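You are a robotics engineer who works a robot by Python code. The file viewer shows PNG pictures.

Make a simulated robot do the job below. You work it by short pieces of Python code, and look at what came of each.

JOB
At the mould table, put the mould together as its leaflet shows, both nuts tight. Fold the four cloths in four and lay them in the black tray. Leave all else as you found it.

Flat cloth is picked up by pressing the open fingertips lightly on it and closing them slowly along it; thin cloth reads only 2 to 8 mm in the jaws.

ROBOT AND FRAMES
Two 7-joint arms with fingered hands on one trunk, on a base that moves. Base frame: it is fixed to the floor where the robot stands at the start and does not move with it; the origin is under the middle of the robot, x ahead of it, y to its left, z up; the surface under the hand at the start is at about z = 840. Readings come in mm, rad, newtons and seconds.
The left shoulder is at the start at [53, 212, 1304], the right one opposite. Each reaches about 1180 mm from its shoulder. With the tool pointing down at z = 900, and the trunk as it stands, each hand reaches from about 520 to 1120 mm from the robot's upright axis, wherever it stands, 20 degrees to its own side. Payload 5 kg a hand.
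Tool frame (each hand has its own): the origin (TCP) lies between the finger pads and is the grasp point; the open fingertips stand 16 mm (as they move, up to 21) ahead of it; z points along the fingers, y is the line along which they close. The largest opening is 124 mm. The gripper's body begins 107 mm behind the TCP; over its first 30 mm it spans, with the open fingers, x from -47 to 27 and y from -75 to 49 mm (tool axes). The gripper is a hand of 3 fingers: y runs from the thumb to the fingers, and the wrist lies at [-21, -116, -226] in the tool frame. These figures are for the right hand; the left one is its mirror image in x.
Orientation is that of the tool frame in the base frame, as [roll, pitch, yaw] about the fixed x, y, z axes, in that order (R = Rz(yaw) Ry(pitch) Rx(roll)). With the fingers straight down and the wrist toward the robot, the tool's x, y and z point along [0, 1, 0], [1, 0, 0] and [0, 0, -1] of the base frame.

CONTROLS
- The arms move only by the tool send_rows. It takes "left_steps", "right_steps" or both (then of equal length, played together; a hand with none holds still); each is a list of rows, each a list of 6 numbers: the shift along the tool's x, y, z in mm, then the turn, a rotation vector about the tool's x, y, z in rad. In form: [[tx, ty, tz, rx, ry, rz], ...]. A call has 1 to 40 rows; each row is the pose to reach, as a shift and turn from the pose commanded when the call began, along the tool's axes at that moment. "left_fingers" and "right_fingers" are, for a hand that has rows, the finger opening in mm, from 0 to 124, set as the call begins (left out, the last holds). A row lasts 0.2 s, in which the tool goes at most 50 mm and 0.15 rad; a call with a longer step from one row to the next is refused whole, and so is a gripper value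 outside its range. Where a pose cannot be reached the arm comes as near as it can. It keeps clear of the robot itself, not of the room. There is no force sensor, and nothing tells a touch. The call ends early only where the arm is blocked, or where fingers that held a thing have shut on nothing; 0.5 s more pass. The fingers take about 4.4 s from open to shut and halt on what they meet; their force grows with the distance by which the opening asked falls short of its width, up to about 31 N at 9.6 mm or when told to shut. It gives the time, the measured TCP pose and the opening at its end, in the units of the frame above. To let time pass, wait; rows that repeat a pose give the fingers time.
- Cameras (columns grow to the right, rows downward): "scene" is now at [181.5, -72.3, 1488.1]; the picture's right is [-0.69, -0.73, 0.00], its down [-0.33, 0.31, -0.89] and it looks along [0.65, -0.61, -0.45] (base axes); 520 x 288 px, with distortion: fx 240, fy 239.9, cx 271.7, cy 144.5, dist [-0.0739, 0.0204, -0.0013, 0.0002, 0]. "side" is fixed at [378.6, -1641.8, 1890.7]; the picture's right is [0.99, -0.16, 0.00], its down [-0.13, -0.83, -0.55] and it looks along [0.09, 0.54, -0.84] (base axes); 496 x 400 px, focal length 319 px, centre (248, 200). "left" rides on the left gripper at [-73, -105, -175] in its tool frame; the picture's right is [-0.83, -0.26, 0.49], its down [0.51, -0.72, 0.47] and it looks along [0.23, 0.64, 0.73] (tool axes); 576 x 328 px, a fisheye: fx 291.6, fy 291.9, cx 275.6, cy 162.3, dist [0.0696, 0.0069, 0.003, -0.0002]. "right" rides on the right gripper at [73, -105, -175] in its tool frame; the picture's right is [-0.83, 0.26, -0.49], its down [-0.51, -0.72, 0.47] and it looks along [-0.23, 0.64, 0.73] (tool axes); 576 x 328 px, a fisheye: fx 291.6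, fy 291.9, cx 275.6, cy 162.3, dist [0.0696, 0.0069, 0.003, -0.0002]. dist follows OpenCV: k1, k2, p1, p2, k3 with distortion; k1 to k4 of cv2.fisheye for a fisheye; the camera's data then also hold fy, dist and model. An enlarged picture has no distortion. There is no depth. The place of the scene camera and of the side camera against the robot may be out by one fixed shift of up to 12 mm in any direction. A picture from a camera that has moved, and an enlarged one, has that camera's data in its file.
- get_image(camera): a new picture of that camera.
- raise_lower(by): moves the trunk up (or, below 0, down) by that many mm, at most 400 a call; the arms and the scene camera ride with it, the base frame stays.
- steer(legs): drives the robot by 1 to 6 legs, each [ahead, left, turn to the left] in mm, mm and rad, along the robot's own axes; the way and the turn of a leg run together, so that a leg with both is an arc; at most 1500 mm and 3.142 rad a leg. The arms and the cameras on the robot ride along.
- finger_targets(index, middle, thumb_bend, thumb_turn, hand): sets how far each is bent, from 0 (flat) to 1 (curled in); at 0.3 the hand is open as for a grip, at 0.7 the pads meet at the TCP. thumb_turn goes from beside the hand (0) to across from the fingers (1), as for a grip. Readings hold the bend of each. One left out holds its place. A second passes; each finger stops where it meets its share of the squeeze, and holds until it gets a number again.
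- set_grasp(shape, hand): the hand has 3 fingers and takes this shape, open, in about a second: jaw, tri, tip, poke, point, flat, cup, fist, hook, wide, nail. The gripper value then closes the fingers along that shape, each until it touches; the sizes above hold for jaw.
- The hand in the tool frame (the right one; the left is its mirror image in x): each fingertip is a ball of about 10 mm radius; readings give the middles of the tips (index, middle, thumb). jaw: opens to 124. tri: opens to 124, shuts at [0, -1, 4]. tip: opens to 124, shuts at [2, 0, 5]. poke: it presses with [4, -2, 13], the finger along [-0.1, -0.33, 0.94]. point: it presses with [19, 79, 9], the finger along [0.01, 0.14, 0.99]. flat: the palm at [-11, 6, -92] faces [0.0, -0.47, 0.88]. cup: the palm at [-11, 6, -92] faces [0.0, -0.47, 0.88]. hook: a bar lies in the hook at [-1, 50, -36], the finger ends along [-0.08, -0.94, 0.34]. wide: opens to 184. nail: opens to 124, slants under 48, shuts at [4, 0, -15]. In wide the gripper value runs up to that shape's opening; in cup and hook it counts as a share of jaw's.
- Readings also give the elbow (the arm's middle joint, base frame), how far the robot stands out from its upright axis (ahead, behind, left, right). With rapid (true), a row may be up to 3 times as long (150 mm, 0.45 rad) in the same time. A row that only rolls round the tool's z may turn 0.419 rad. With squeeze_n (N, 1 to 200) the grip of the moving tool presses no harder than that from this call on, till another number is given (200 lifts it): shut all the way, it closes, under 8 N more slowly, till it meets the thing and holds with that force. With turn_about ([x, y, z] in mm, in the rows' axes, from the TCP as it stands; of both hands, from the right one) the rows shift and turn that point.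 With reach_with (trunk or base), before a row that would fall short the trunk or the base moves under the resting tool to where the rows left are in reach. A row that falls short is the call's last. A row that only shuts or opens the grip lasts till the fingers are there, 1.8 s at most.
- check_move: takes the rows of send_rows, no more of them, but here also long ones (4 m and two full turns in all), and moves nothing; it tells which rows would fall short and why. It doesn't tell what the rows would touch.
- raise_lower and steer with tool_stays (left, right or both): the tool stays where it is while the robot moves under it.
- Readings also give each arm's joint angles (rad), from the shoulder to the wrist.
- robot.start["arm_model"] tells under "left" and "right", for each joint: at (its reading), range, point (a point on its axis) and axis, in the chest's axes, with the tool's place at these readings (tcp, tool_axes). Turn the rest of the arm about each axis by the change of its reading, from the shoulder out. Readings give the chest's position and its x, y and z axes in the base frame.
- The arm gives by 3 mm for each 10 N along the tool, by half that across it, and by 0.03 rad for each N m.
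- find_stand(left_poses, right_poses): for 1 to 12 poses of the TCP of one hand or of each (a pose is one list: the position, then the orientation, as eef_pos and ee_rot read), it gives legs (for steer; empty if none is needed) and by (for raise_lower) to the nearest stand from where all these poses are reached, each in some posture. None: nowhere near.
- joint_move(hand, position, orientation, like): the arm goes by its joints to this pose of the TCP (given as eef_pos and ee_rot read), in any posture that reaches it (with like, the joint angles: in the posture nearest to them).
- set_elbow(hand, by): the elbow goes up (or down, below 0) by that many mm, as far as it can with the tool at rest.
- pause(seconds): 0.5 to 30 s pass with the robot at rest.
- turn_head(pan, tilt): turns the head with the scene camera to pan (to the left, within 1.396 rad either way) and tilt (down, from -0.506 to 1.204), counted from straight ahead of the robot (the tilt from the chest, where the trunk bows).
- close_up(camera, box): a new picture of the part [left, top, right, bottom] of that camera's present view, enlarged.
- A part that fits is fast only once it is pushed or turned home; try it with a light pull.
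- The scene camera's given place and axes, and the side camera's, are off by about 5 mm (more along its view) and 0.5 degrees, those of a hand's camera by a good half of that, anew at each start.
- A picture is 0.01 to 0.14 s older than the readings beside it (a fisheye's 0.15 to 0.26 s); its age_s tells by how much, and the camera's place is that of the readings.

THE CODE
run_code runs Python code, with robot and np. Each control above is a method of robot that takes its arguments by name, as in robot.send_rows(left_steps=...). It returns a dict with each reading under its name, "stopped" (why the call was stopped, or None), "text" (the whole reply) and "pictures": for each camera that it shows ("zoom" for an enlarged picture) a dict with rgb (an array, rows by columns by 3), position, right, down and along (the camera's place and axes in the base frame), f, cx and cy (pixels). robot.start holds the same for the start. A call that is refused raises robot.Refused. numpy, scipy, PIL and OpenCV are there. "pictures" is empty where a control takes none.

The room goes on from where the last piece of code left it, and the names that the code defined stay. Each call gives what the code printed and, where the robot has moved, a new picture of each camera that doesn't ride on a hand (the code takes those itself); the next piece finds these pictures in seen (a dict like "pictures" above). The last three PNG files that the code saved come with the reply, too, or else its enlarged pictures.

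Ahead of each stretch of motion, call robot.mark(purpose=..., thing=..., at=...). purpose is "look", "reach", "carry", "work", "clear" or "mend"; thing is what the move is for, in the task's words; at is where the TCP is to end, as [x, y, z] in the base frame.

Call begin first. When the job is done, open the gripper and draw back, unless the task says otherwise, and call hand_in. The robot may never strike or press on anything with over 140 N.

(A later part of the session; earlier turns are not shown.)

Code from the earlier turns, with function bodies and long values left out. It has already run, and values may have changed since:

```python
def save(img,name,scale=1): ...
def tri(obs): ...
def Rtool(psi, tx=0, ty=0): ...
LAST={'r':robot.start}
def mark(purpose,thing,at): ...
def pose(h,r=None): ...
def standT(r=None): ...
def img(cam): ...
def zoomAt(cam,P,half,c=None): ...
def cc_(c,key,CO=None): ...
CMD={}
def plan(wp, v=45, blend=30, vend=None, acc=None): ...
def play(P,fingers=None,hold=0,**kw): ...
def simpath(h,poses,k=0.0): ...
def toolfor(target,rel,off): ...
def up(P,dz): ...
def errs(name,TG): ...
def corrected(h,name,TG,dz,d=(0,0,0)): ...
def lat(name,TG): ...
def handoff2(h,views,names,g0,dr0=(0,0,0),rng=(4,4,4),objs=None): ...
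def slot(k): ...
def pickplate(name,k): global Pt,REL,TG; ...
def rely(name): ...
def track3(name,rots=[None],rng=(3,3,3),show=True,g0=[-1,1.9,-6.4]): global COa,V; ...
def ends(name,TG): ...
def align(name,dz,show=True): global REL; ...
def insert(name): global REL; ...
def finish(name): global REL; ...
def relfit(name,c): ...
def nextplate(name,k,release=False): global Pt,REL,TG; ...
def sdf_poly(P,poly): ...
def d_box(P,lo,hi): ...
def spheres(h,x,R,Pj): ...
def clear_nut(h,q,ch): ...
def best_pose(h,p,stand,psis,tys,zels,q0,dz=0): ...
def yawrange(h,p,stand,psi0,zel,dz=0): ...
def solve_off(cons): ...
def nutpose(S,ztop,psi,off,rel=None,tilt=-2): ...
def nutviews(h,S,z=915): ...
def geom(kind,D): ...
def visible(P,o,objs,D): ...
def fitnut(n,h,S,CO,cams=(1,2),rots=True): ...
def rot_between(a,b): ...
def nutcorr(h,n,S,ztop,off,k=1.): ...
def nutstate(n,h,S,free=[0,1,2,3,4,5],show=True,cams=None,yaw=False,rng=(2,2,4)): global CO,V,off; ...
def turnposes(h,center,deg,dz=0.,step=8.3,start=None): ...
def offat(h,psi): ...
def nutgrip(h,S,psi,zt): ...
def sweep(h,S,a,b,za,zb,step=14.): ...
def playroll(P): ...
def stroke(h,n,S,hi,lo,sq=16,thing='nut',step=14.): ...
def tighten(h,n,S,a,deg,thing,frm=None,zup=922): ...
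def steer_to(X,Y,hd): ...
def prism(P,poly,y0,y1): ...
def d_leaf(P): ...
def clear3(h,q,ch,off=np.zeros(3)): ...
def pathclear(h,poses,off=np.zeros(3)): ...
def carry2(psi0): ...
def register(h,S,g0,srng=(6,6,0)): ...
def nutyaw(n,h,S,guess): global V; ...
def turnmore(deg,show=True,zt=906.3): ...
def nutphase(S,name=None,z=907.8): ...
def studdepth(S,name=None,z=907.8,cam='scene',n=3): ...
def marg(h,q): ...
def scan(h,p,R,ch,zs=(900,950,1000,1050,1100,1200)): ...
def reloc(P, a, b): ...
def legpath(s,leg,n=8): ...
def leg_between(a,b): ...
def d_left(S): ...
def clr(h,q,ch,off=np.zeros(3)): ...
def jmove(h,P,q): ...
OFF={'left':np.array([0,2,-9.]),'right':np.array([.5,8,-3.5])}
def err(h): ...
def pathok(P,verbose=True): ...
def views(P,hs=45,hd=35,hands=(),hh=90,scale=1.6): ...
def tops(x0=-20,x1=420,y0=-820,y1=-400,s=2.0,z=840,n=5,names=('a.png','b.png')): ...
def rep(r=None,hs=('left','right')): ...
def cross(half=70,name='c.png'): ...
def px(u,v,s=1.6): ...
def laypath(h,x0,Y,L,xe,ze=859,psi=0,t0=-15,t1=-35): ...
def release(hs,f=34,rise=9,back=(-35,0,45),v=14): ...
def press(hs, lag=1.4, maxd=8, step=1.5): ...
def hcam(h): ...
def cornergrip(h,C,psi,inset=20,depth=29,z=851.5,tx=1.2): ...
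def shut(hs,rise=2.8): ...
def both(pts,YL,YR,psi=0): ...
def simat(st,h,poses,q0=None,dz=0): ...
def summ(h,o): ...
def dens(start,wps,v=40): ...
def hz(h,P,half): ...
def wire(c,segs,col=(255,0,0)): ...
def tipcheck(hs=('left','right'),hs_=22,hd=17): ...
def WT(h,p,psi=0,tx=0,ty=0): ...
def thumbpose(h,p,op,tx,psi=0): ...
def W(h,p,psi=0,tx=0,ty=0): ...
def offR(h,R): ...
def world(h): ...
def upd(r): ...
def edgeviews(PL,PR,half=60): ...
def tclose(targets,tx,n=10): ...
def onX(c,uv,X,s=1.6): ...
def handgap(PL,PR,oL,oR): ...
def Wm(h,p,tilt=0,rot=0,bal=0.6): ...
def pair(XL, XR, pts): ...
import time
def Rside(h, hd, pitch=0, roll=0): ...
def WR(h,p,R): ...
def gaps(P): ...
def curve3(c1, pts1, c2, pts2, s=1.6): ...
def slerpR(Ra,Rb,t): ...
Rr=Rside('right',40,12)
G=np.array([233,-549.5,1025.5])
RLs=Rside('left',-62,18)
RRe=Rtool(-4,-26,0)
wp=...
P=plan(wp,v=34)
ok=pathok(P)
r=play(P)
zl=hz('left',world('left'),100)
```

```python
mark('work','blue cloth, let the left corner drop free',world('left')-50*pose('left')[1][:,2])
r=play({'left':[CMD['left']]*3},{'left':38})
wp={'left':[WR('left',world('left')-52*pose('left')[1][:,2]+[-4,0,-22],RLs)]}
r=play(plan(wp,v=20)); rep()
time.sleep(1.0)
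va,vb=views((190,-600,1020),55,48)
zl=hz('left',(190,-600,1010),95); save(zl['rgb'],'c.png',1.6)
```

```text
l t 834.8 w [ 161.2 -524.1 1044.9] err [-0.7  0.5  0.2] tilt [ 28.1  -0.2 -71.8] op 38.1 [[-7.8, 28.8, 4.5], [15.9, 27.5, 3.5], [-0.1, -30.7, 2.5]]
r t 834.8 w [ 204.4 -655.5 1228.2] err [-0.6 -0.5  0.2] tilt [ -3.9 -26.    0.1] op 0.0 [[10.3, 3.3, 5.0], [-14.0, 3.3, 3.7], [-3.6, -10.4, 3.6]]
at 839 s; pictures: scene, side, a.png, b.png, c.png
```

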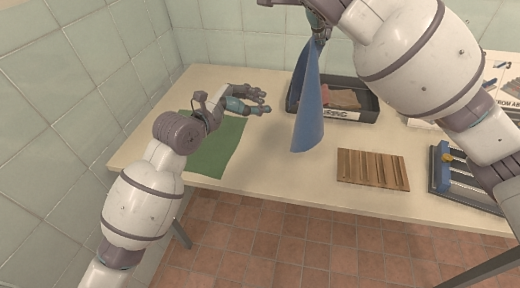

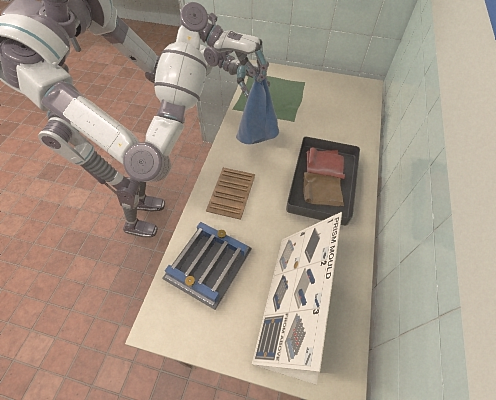

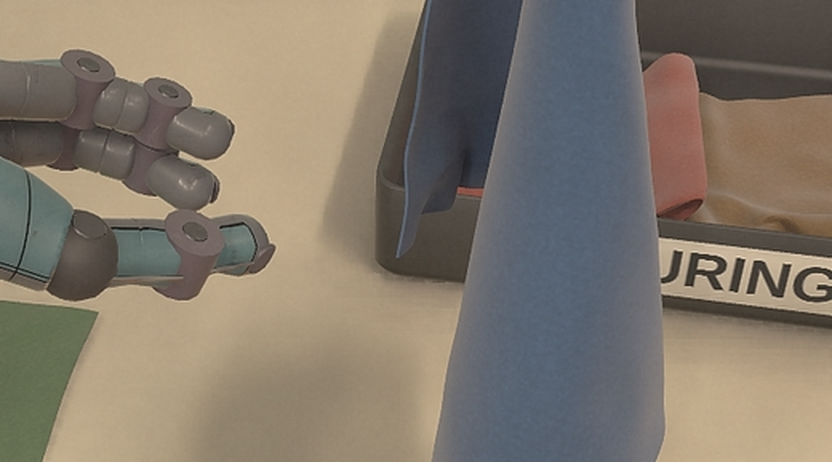

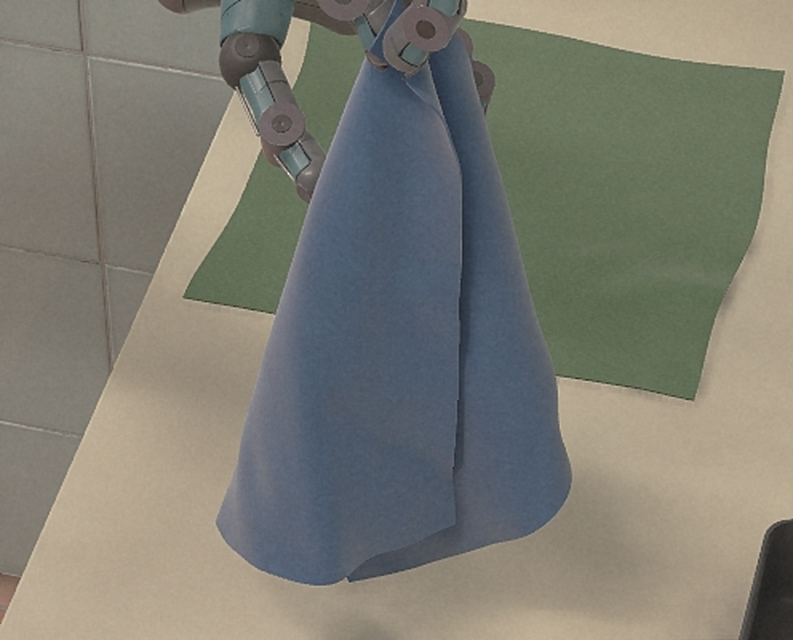

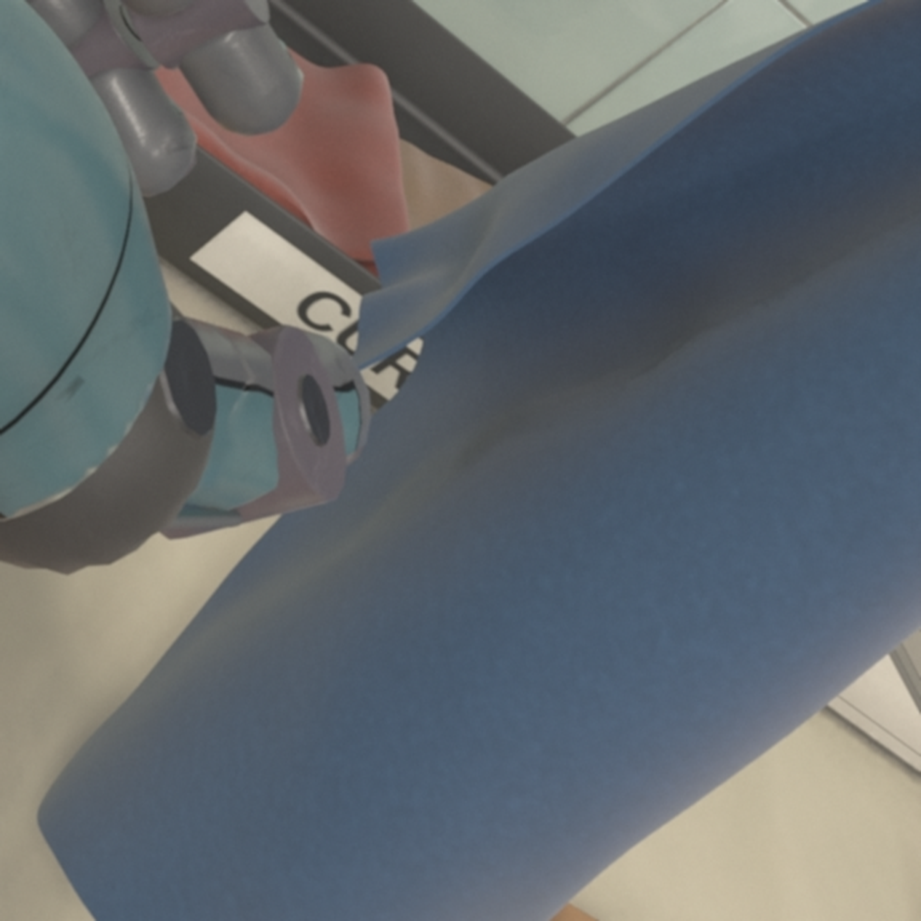

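```python
A,e=tri([(va,px(399,257)),(zl,px(352,372))]); print('A',A.round(1),e.round(1))
print('k1',tri([(va,px(423,213)),(zl,px(383,290))]),'k2',tri([(va,px(453,206)),(zl,px(372,241))]))
E2=curve3(va,[(407,215),(406,155),(416,115),(421,50)],zl,[(352,372),(430,330),(487,272),(590,198),(720,100),(810,30)])
print('cone edge on X=170',onX(va,(483,200),170),onX(va,(470,260),165))
print(tri([(va,px(232,243)),(vb,px(310,175))]),world('left')+pose('left')[1]@np.array(LAST['r']['left_fingertips'][2]))
```

```text
A [ 212.2 -591.8  990.4] [0.3 0.3]
k1 (array([ 240.63, -597.51,  993.39]), array([1.17, 1.17])) k2 (array([ 276.69, -606.47,  975.39]), array([4.27, 4.27]))
(407, 215) [ 211.5 -594.3 1012.3] [0. 0.]
(406, 155) [ 213.5 -592.4 1039.5] [0.1 0.1]
(416, 115) [ 217.  -595.1 1056. ] [0.1 0.1]
(421, 50) [ 218.  -595.6 1084.1] [0.2 0.2]
cone edge on X=170 [ 170. -627. 1055.] [ 165. -624. 1031.]
(array([ 132.38, -542.07, 1049.86]), array([1.78, 1.78])) [ 135.24 -540.67 1044.13]
at 839 s; pictures: none, as the robot has not moved
```

```python
RLs3=Rside('left',-32,14); G=np.array([228,-594,1010.])
wp={'left':[WR('left',G-45*RLs3[:,2]+[0,3,0],RLs3),WR('left',G,RLs3)]}
P=plan(wp,v=22,blend=12); ok=pathok(P); print(min(gaps(P)))
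if ok:
    mark('reach','blue cloth, second corner',G)
    r=play(P,{'left':30}); rep(hs=['left'])
    va,vb=views(G,30,26)
    zl=hz('left',G,65); save(zl['rgb'],'c.png',1.6)
```

```text
left 12 rows {'leaf': 472, 'back': 495, 'left': 303, 'table': 144} err 0.0 marg 0.18 elb [-417. -563.  849.] q [ 0.52 -0.22 -0.23  1.93 -0.37 -0.76  1.56]
130
l t 845.0 w [ 228.  -595.1 1010. ] err [-0.  -1.1  0. ] tilt [ 58.   -0.1 -76. ] op 28.4 [[-7.9, 23.9, 6.1], [16.2, 24.2, 4.6], [1.5, -26.2, 4.1]]
at 848 s; pictures: scene, side, a.png, b.png, c.png
```

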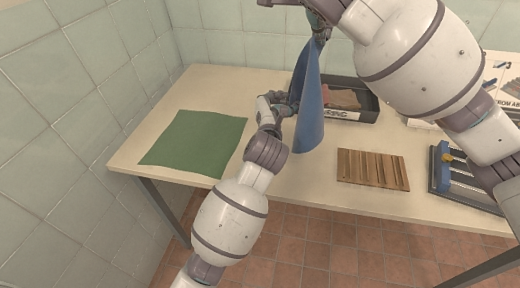

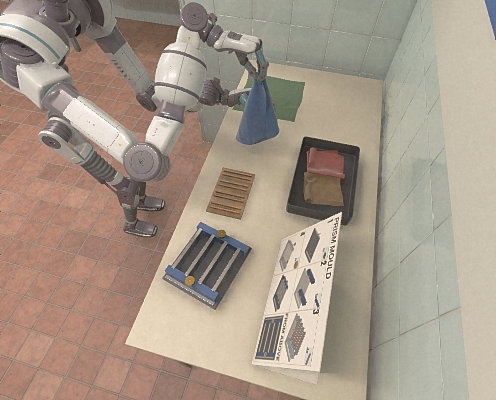

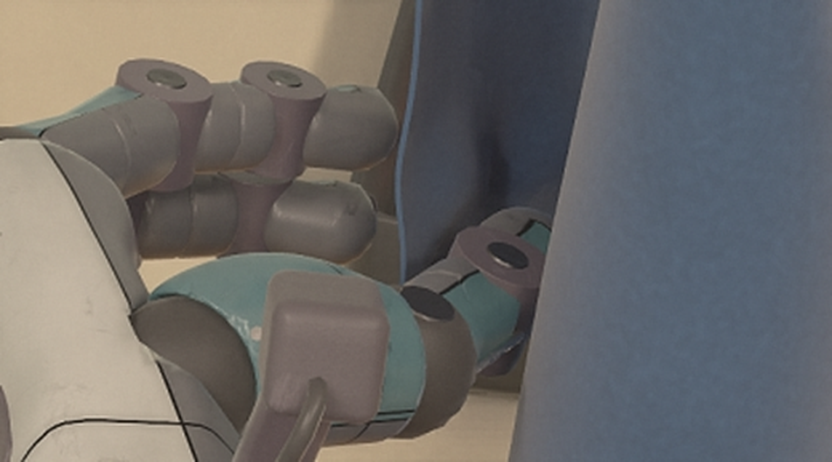

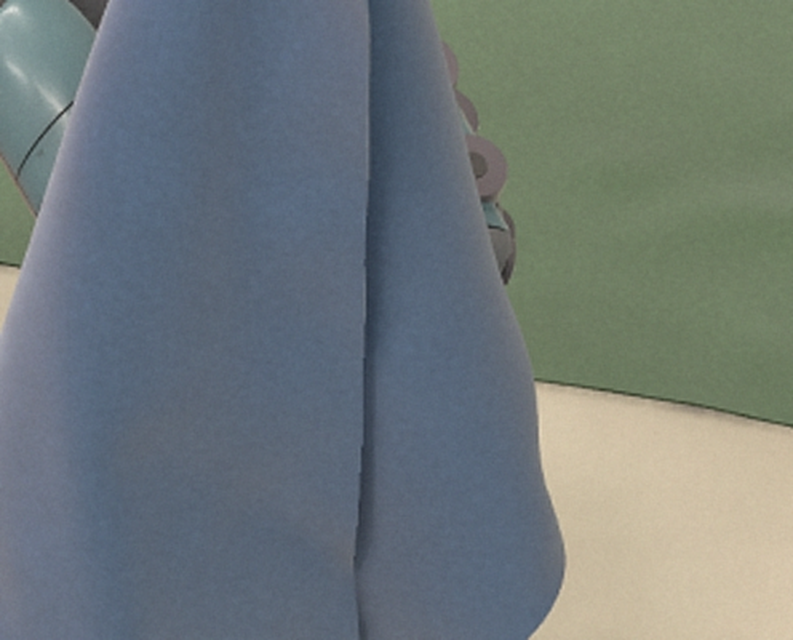

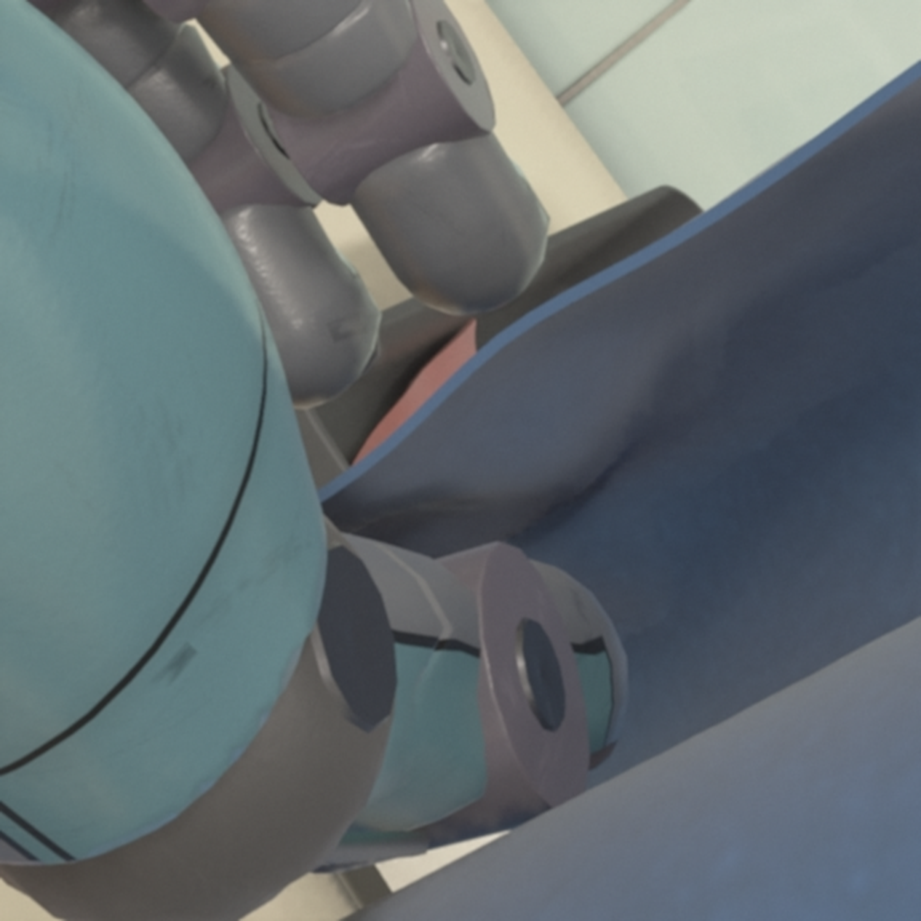

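```python
mark('work','blue cloth, pinch the second corner',G)
r=play({'left':[CMD['left']]},{'left':0}); rep(hs=['left'])
if r['left_opening']>6: r=play({'left':[CMD['left']]}); rep(hs=['left'])
zl=hz('left',G,65); save(zl['rgb'],'c.png',1.6)
YL,YR=-487,-705
RLe=Rtool(0,-12,0)
wp={'left':[WR('left',(240,-530,1070),slerpR(CMD['left'][1],RLe,.5)),W('left',(255,YL,1150),0,-12)],
    'right':[W('right',(230,-685,1195),-2,-19),W('right',(255,YR,1150),0,-12)]}
P=plan(wp,v=34); ok=pathok(P); print(min(gaps(P)),[round(np.linalg.norm(a[0]+OFF['left']-b[0]-OFF['right'])) for a,b in zip(P['left'],P['right'])])
wz=both([(280,1105,-12),(226,1080,-9),(155,1032,-5),(88,960,-2),(128,960,2),(190,943,12),(238,902,24),(255,866,31)],YL,YR)
for h in ('left','right'):
    q=simpath(h,P[h])[-1][0]; summ(h,simat(standT(),h,dens(P[h][-1],wz[h]),q))
```

```text
l t 851.0 w [ 227.  -594.7 1010. ] err [-1.  -0.7  0. ] tilt [ 58.   -0.1 -75.9] op 0.0 [[-9.0, 6.6, 5.2], [15.8, 4.2, 4.6], [1.2, -6.0, 4.0]]
left 17 rows {'leaf': 476, 'back': 419, 'left': 218, 'table': 151} err 0.0 marg 0.49 elb [-182. -202. 1131.] q [ 1.47  0.51 -0.81  1.77  0.61 -1.49  0.7 ]
right 17 rows {'leaf': 383, 'back': 419, 'left': 630, 'table': 228} err 0.0 marg 0.16 elb [  -76. -1072.  1117.] q [ 1.41  0.58 -0.77  1.9   0.47 -1.7   0.9 ]
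27 [224, 218, 212, 207, 203, 200, 199, 199, 198, 196, 196, 197, 199, 203, 209, 215, 218]
  left err 0.0 marg 0.41 joint 6 row 13 / 15 {'leaf': 496, 'back': 375, 'left': 165, 'table': 15} elb [-139. -305. 1094.] q [ 1.42  0.28 -0.95  1.07  0.88 -1.6   0.44]
  right err 0.0 marg 0.25 joint 6 row 6 / 15 {'leaf': 294, 'back': 375, 'left': 690, 'table': 17} elb [  -77. -1000.  1057.] q [ 1.29  0.42 -0.82  1.28  0.8  -1.69  0.7 ]
at 853 s; pictures: scene, side, c.png
```

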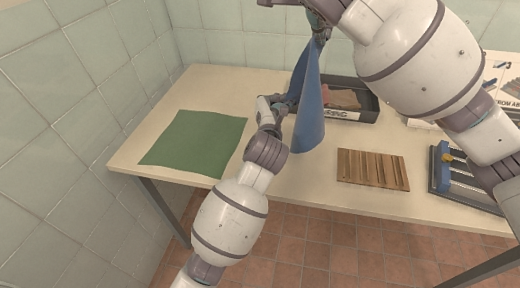

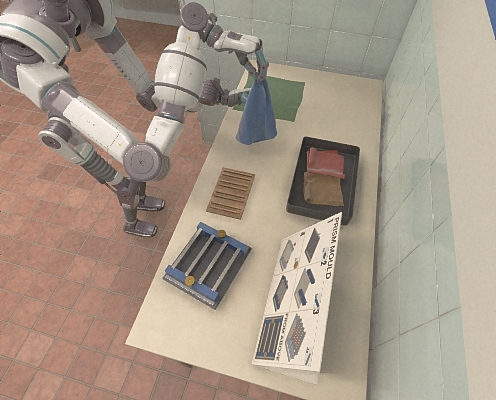

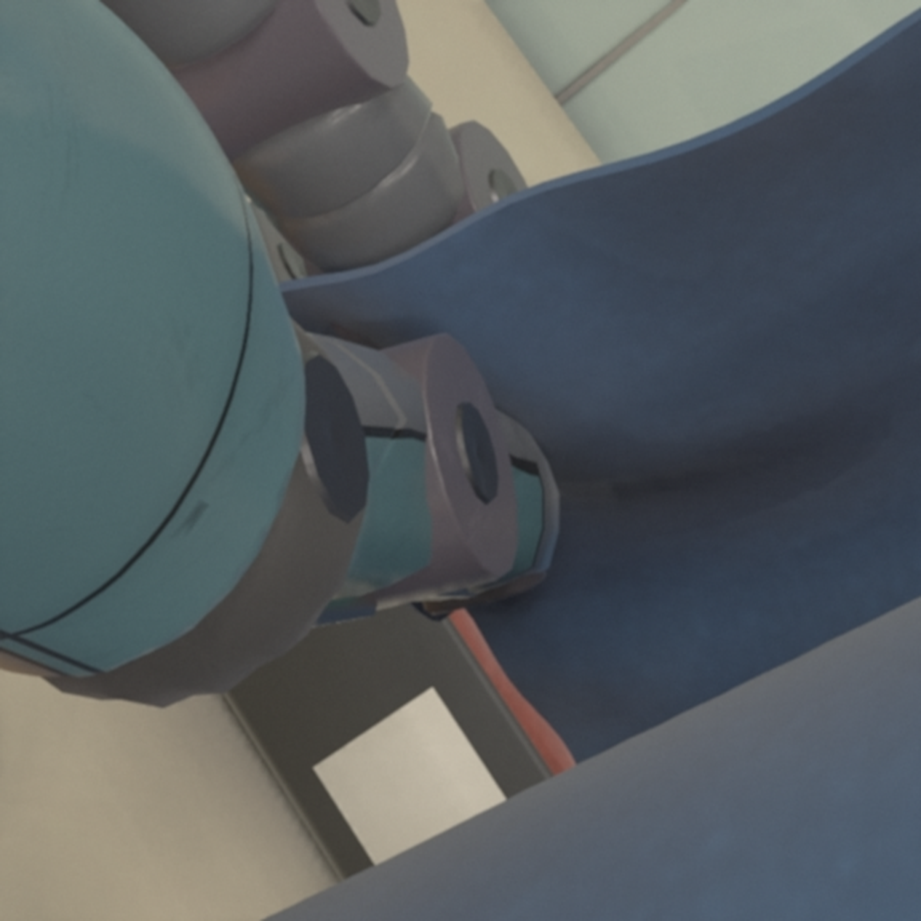

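```python
mark('work','blue cloth, spread it between both hands',(255,YL,1150))
r=play(P); rep()
time.sleep(0.5)
va,vb=views((250,-596,1020),100,70)
```

```text
l t 857.4 w [ 254.4 -487.2 1150.3] err [-0.6 -0.2  0.3] tilt [ -0.  -12.1   0. ] op 0.0 [[-9.0, 6.6, 5.2], [16.7, 4.6, 4.4], [2.4, -6.6, 3.9]]
r t 857.4 w [ 254.1 -705.9 1149.5] err [-0.9 -0.9 -0.5] tilt [ -0.2 -12.2  -0.1] op 0.0 [[9.3, 1.7, 5.9], [-14.8, 4.8, 4.0], [-4.4, -8.7, 4.4]]
at 859 s; pictures: scene, side, a.png, b.png
```

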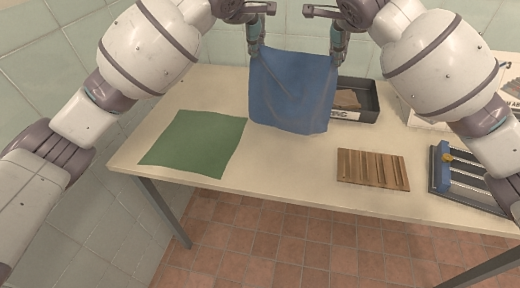

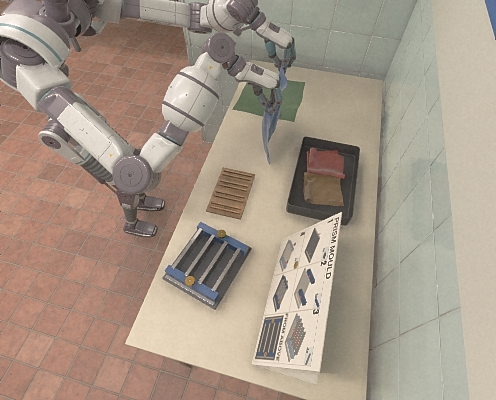

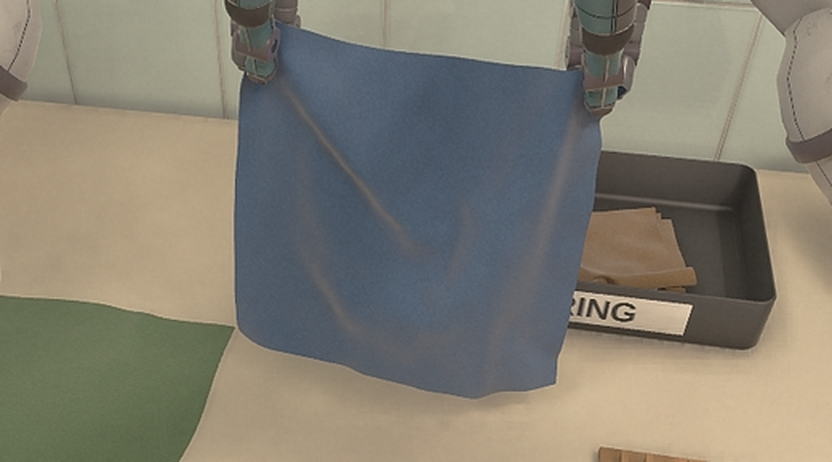

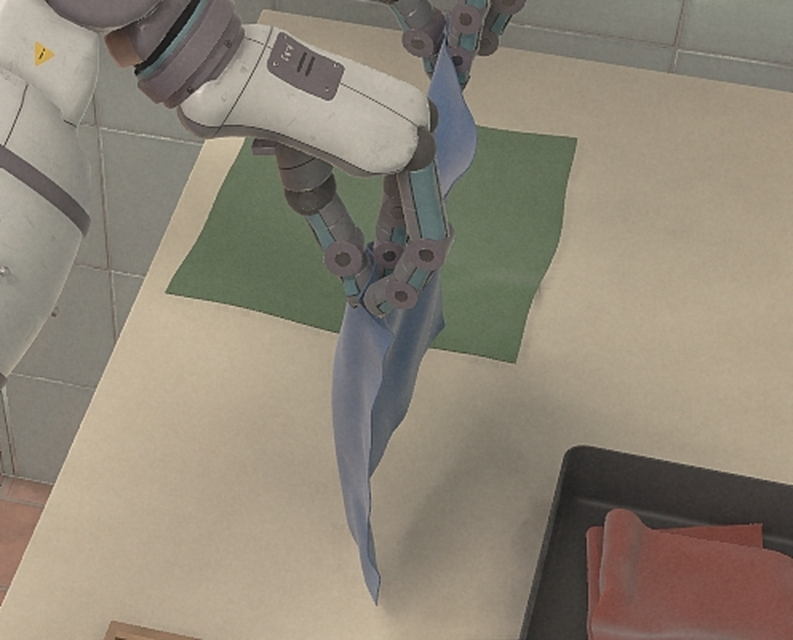

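```python
for nm,uv in [('top L',(277,24)),('top M',(430,55)),('top R',(580,68)),('side L',(240,95)),('side R',(601,135)),('BL',(238,332)),('BM',(400,386)),('BM2',(478,398)),('BR',(555,384)),('thumbL',(260,66)),('thumbR',(600,100))]:
    print(nm,onX(va,uv,254 if 'thumb' not in nm else 246))
print(tri([(va,px(555,384)),(vb,px(377,604))]))
sc=cc_(img('scene'),'scene')
a=zoomAt('scene',world('left'),22,sc); b=zoomAt('scene',world('right'),22,sc)
save(np.vstack([a['rgb'],b['rgb']]),'a.png',1.4); cross(45,'b.png')
```

```text
top L [ 254. -497. 1173.]
top M [ 254. -600. 1161.]
top R [ 254. -697. 1160.]
side L [ 254. -467. 1121.]
side R [ 254. -719. 1115.]
BL [ 254. -447.  897.]
BM [ 254. -592.  858.]
BM2 [ 254. -662.  856.]
BR [ 254. -724.  884.]
thumbL [ 246. -486. 1147.]
thumbR [ 246. -713. 1144.]
(array([ 272.75, -724.57,  868.09]), array([1.43, 1.43]))
at 865 s; pictures: a.png, b.png
```

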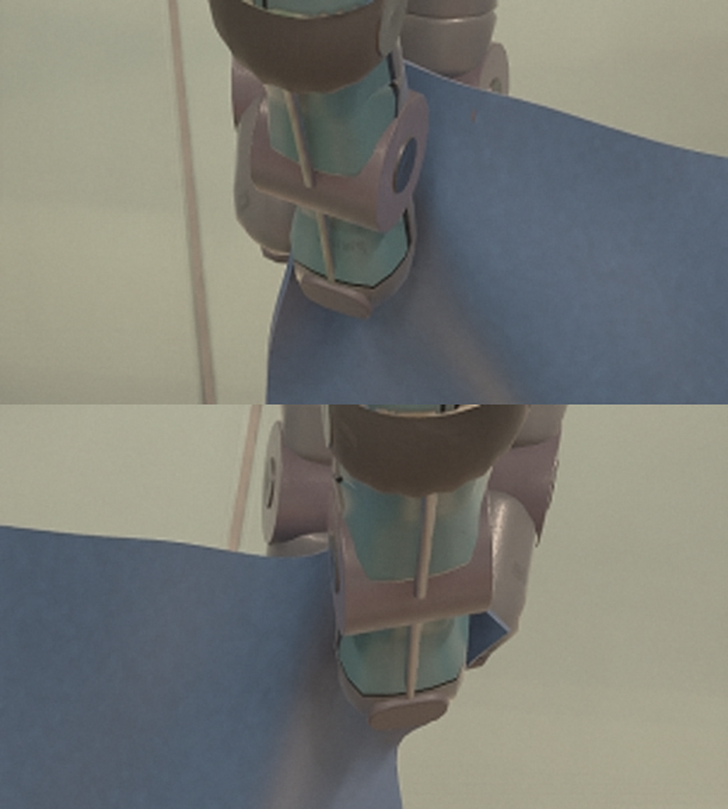

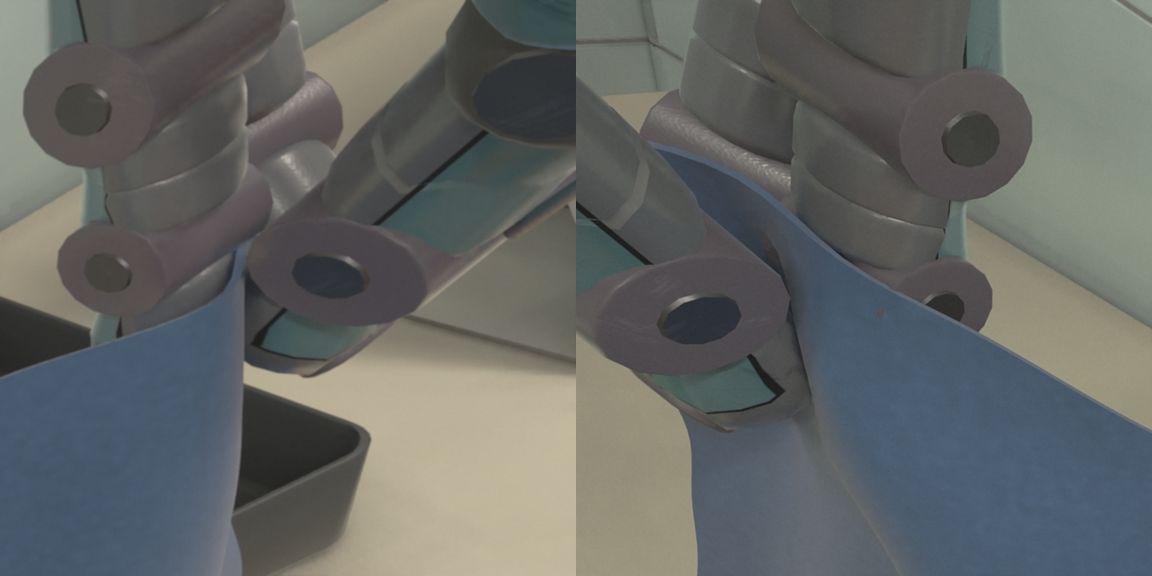

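```python
YL,YR=-474,-718
P=plan({'left':[W('left',(262,YL,1142),0,-12)],'right':[W('right',(262,YR,1155),0,-12)]},v=8)
r=play(P); rep()
time.sleep(0.5)
va,vb=views((260,-596,1020),100,70)
```

```text
l t 869.5 w [ 261.6 -474.2 1142.5] err [-0.4 -0.2  0.5] tilt [  0.  -12.1  -0.1] op 0.0 [[-9.0, 6.6, 5.2], [16.7, 4.6, 4.4], [2.4, -6.6, 3.9]]
r t 869.5 w [ 261.4 -718.5 1154.9] err [-0.6 -0.5 -0.1] tilt [ -0.2 -12.2   0. ] op 0.0 [[9.3, 1.7, 5.9], [-14.8, 4.8, 4.0], [-4.4, -8.7, 4.4]]
at 872 s; pictures: scene, side, a.png, b.png
```

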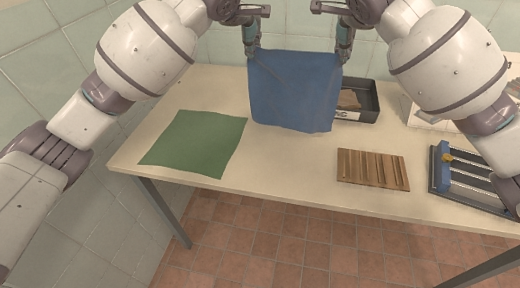

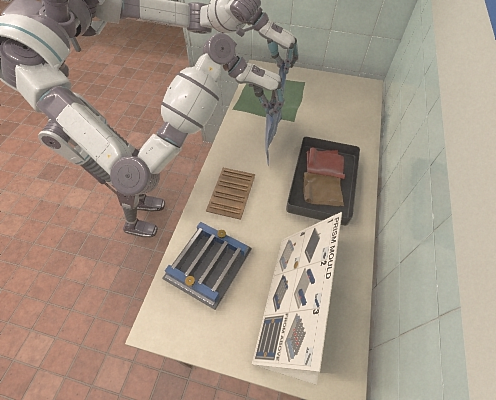

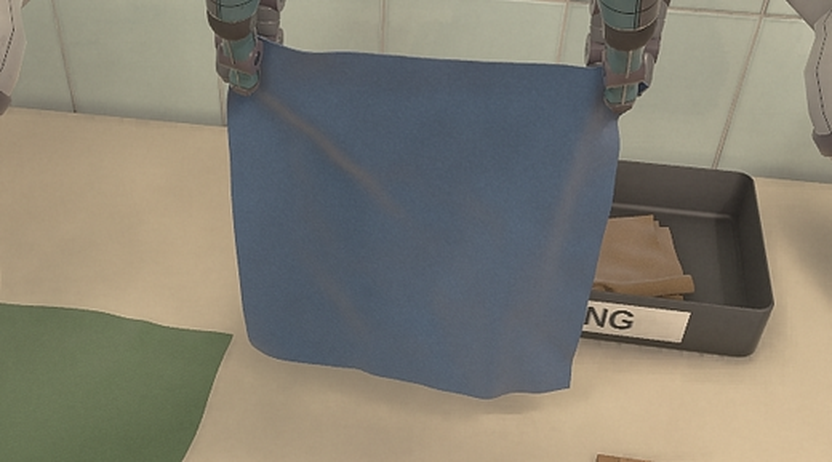

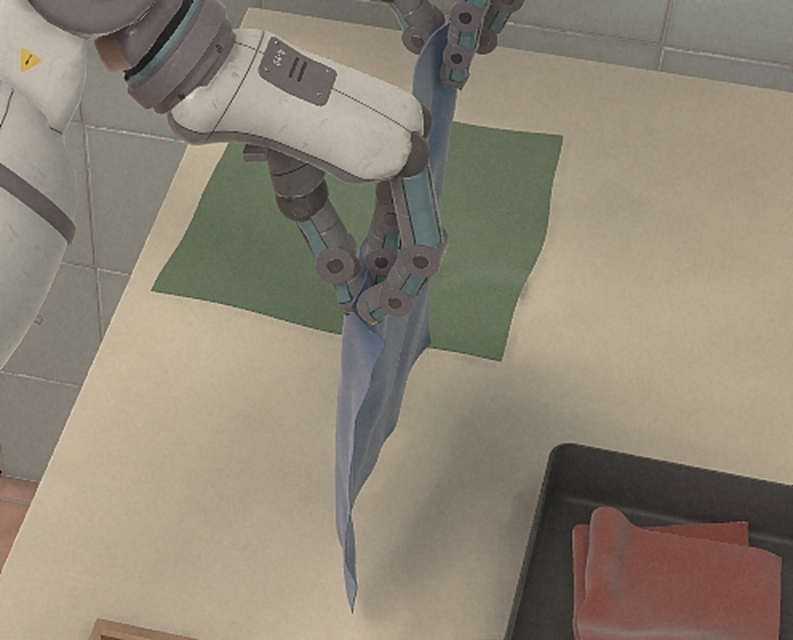

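```python
def both2(pts,YL,YR,dl=(0,0)):
    return {'left':[W('left',(x+dl[0],YL,z+dl[1]),0,t) for x,z,t in pts],'right':[W('right',(x,YR,z),0,t) for x,z,t in pts]}
YL,YR=-472,-720
wp=both2([(280,1128,-12),(226,1100,-9),(153,1050,-5),(84,973,-2)],YL,YR,(0,-13))
P=plan(wp,v=28,blend=25); ok=pathok(P)
if ok:
    mark('work','blue cloth, first fold: lay the lower half',(84,YL,960))
    r=play(P); rep()
    va,vb=views((150,-596,880),75,60); save(vb['rgb'],'c.png',1.6)
    T2=tops(0,360,-790,-400,2.0)
```

```text
left 12 rows {'leaf': 577, 'back': 404, 'left': 147, 'table': 134} err 0.0 marg 0.39 elb [-312. -131. 1051.] q [ 1.13  0.74 -0.87  2.12  0.58 -1.49  0.87]
right 12 rows {'leaf': 357, 'back': 404, 'left': 704, 'table': 147} err 0.0 marg 0.24 elb [ -173. -1136.  1027.] q [ 1.07  0.7  -0.82  2.23  0.43 -1.76  1.1 ]
l t 877.9 w [  84.  -472.3  959.6] err [ 0.1 -0.3 -0.4] tilt [-0.  -2.1  0. ] op 0.0 [[-9.0, 6.6, 5.2], [17.3, 4.4, 5.3], [1.9, -4.8, 3.5]]
r t 877.9 w [  83.1 -721.1  973. ] err [-0.9 -1.1 -0. ] tilt [-0.  -2.2  0. ] op 0.0 [[9.3, 1.7, 5.9], [-15.5, 4.9, 3.9], [-5.3, -7.6, 4.5]]
at 887 s; pictures: scene, side, c.png, a.png, b.png
```

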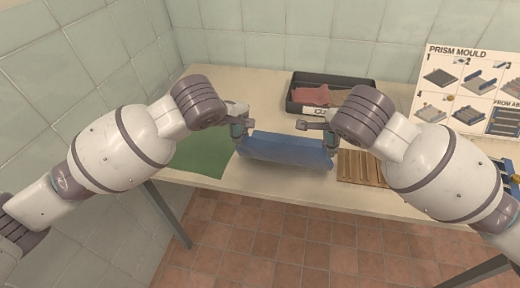

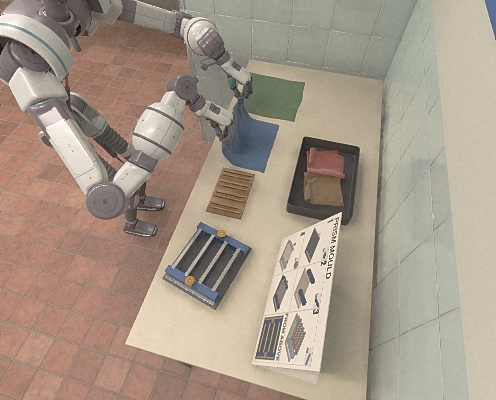

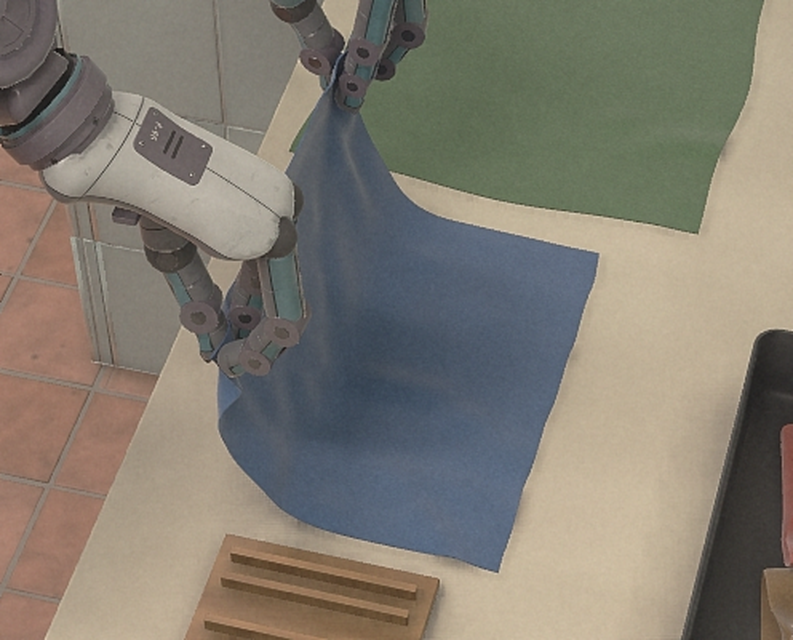

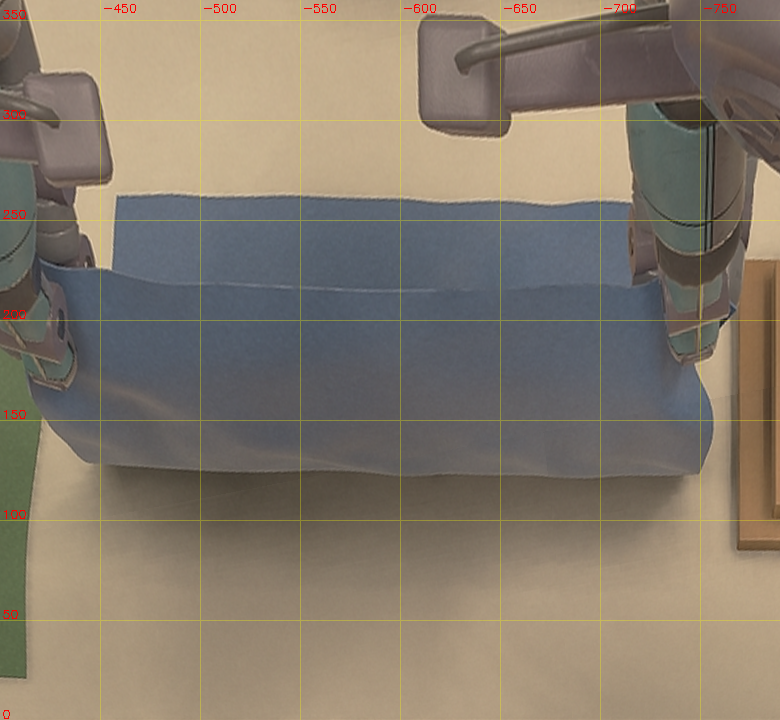

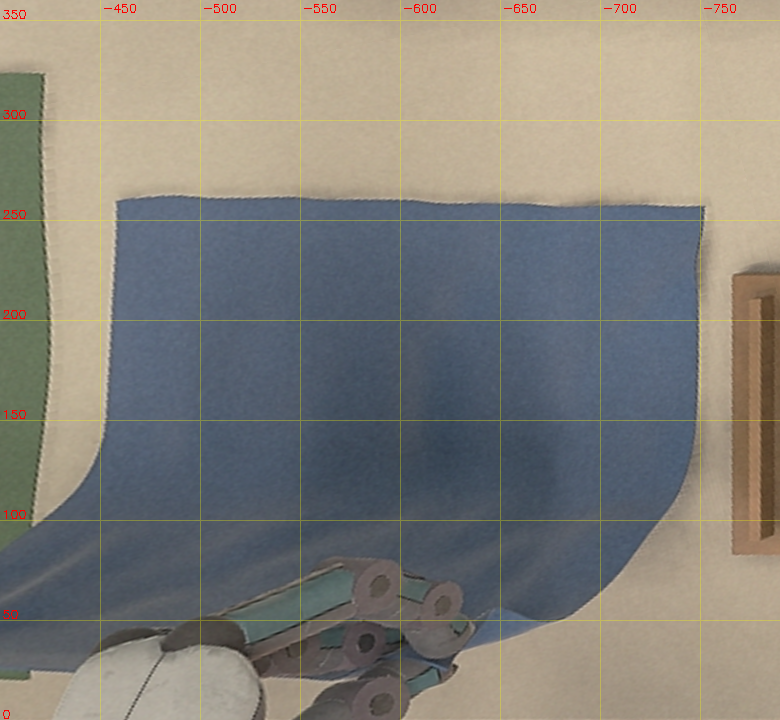

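```python
wp={'right':[W('right',(x,y,z),0,t) for x,y,z,t in [(115,-724,971,2),(174,-729,952,12),(215,-732,908,24),(230,-733,870,31)]],
    'left':[W('left',(x,y,z),0,t) for x,y,z,t in [(115,-473,958,2),(168,-474,941,12),(203,-475,902,24),(216,-475,868,31)]]}
P=plan(wp,v=24,blend=25); ok=pathok(P)
if ok:
    mark('work','blue cloth, first fold: top edge onto the bottom edge',(216,-475,868))
    r=play(P); rep()
    va,vb=views((200,-600,860),70,55); save(vb['rgb'],'c.png',1.6)
    T2=tops(80,340,-790,-400,2.2)
```

```text
right 11 rows {'leaf': 276, 'back': 400, 'left': 706, 'table': 19} err 0.0 marg 0.26 elb [  -97. -1032.  1050.] q [ 1.26  0.48 -0.8   1.38  0.83 -1.72  0.72]
left 11 rows {'leaf': 522, 'back': 414, 'left': 152, 'table': 18} err 0.0 marg 0.37 elb [-166. -268. 1082.] q [ 1.38  0.37 -0.96  1.23  0.9  -1.63  0.5 ]
l t 892.7 w [ 215.  -475.5  868.2] err [-1.  -0.5  0.2] tilt [ 0.2 30.9  0. ] op 0.0 [[-9.0, 6.6, 5.2], [17.2, 5.1, 4.6], [1.9, -4.8, 3.5]]
r t 892.7 w [ 228.7 -733.3  870.5] err [-1.3 -0.3  0.5] tilt [ 0.3 30.9  0.1] op 0.0 [[9.3, 1.7, 5.9], [-15.5, 4.9, 3.9], [-6.2, -8.6, 3.8]]
at 894 s; pictures: scene, side, c.png, a.png, b.png
```

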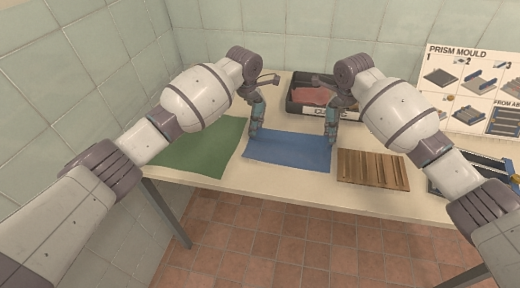

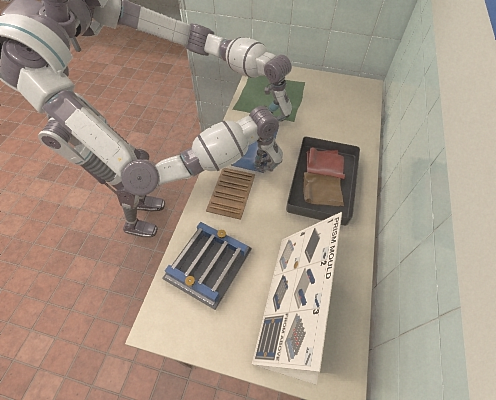

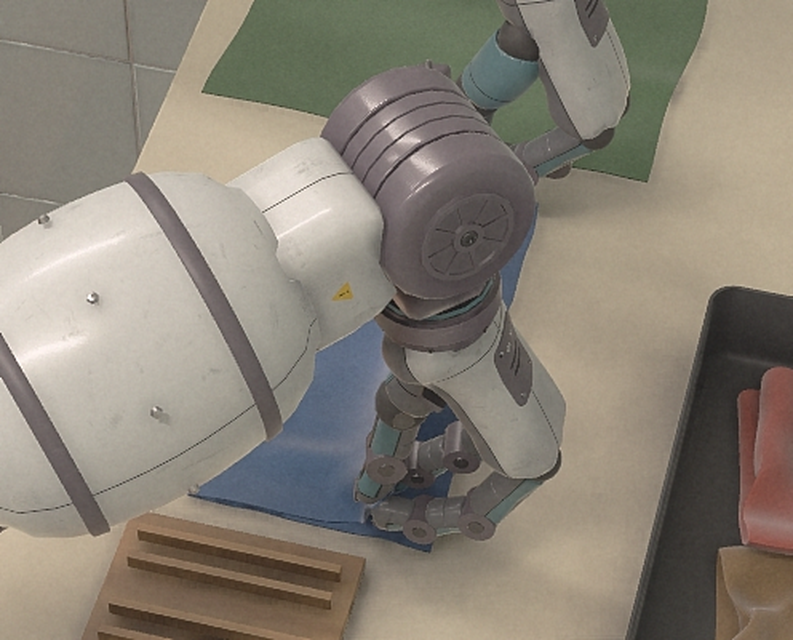

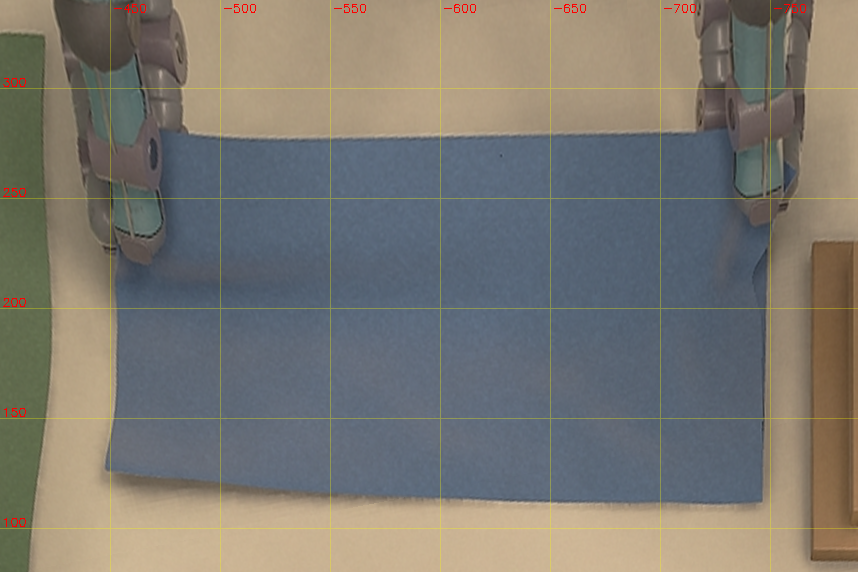

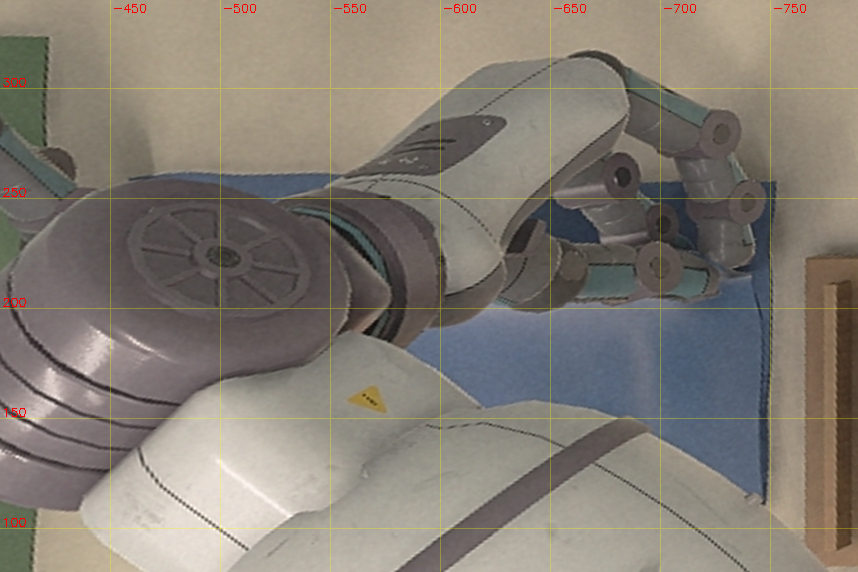

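```python
mark('clear','blue cloth, first fold done',(245,-475,925))
def off2(d,t,dy=0): return {h:[W(h,base[h]+[d[0],dy*(1 if h=='left' else -1),d[1]],0,t)] for h in base}
base={'left':np.array([216,-475,868.]),'right':np.array([230,-733,870.])}
r=play(plan(off2((2,6),30),v=2,blend=3),{'left':22,'right':22}); rep()
a=off2((18,24),27,3); b=off2((32,62),18,5)
P=plan({h:a[h]+b[h] for h in a},v=16,blend=10)
r=play(P); rep()
T2=tops(80,340,-790,-400,2.2)
```

```text
l t 896.0 w [ 217.5 -475.   874.4] err [-0.5  0.   0.4] tilt [ 0.2 29.8  0.2] op 22.5 [[-8.3, 19.9, 4.9], [14.9, 21.5, 4.4], [0.7, -22.3, 3.1]]
r t 896.0 w [ 231.6 -734.   876.6] err [-0.4 -1.   0.6] tilt [ 0.1 30.   0. ] op 22.7 [[8.8, 21.7, 4.6], [-14.6, 20.8, 5.4], [-0.1, -21.9, 3.2]]
l t 897.9 w [ 247.2 -470.   930.6] err [-0.8 -0.   0.6] tilt [ 0.1 18.3  0.1] op 22.5 [[-8.3, 19.9, 4.9], [14.9, 21.5, 4.4], [0.7, -22.3, 3.1]]
r t 897.9 w [ 261.7 -739.1  932.1] err [-0.3 -1.1  0.1] tilt [ 0.2 18.2  0. ] op 22.7 [[8.8, 21.7, 4.6], [-14.6, 20.8, 5.4], [-0.1, -21.9, 3.2]]
at 898 s; pictures: scene, side, a.png, b.png
```

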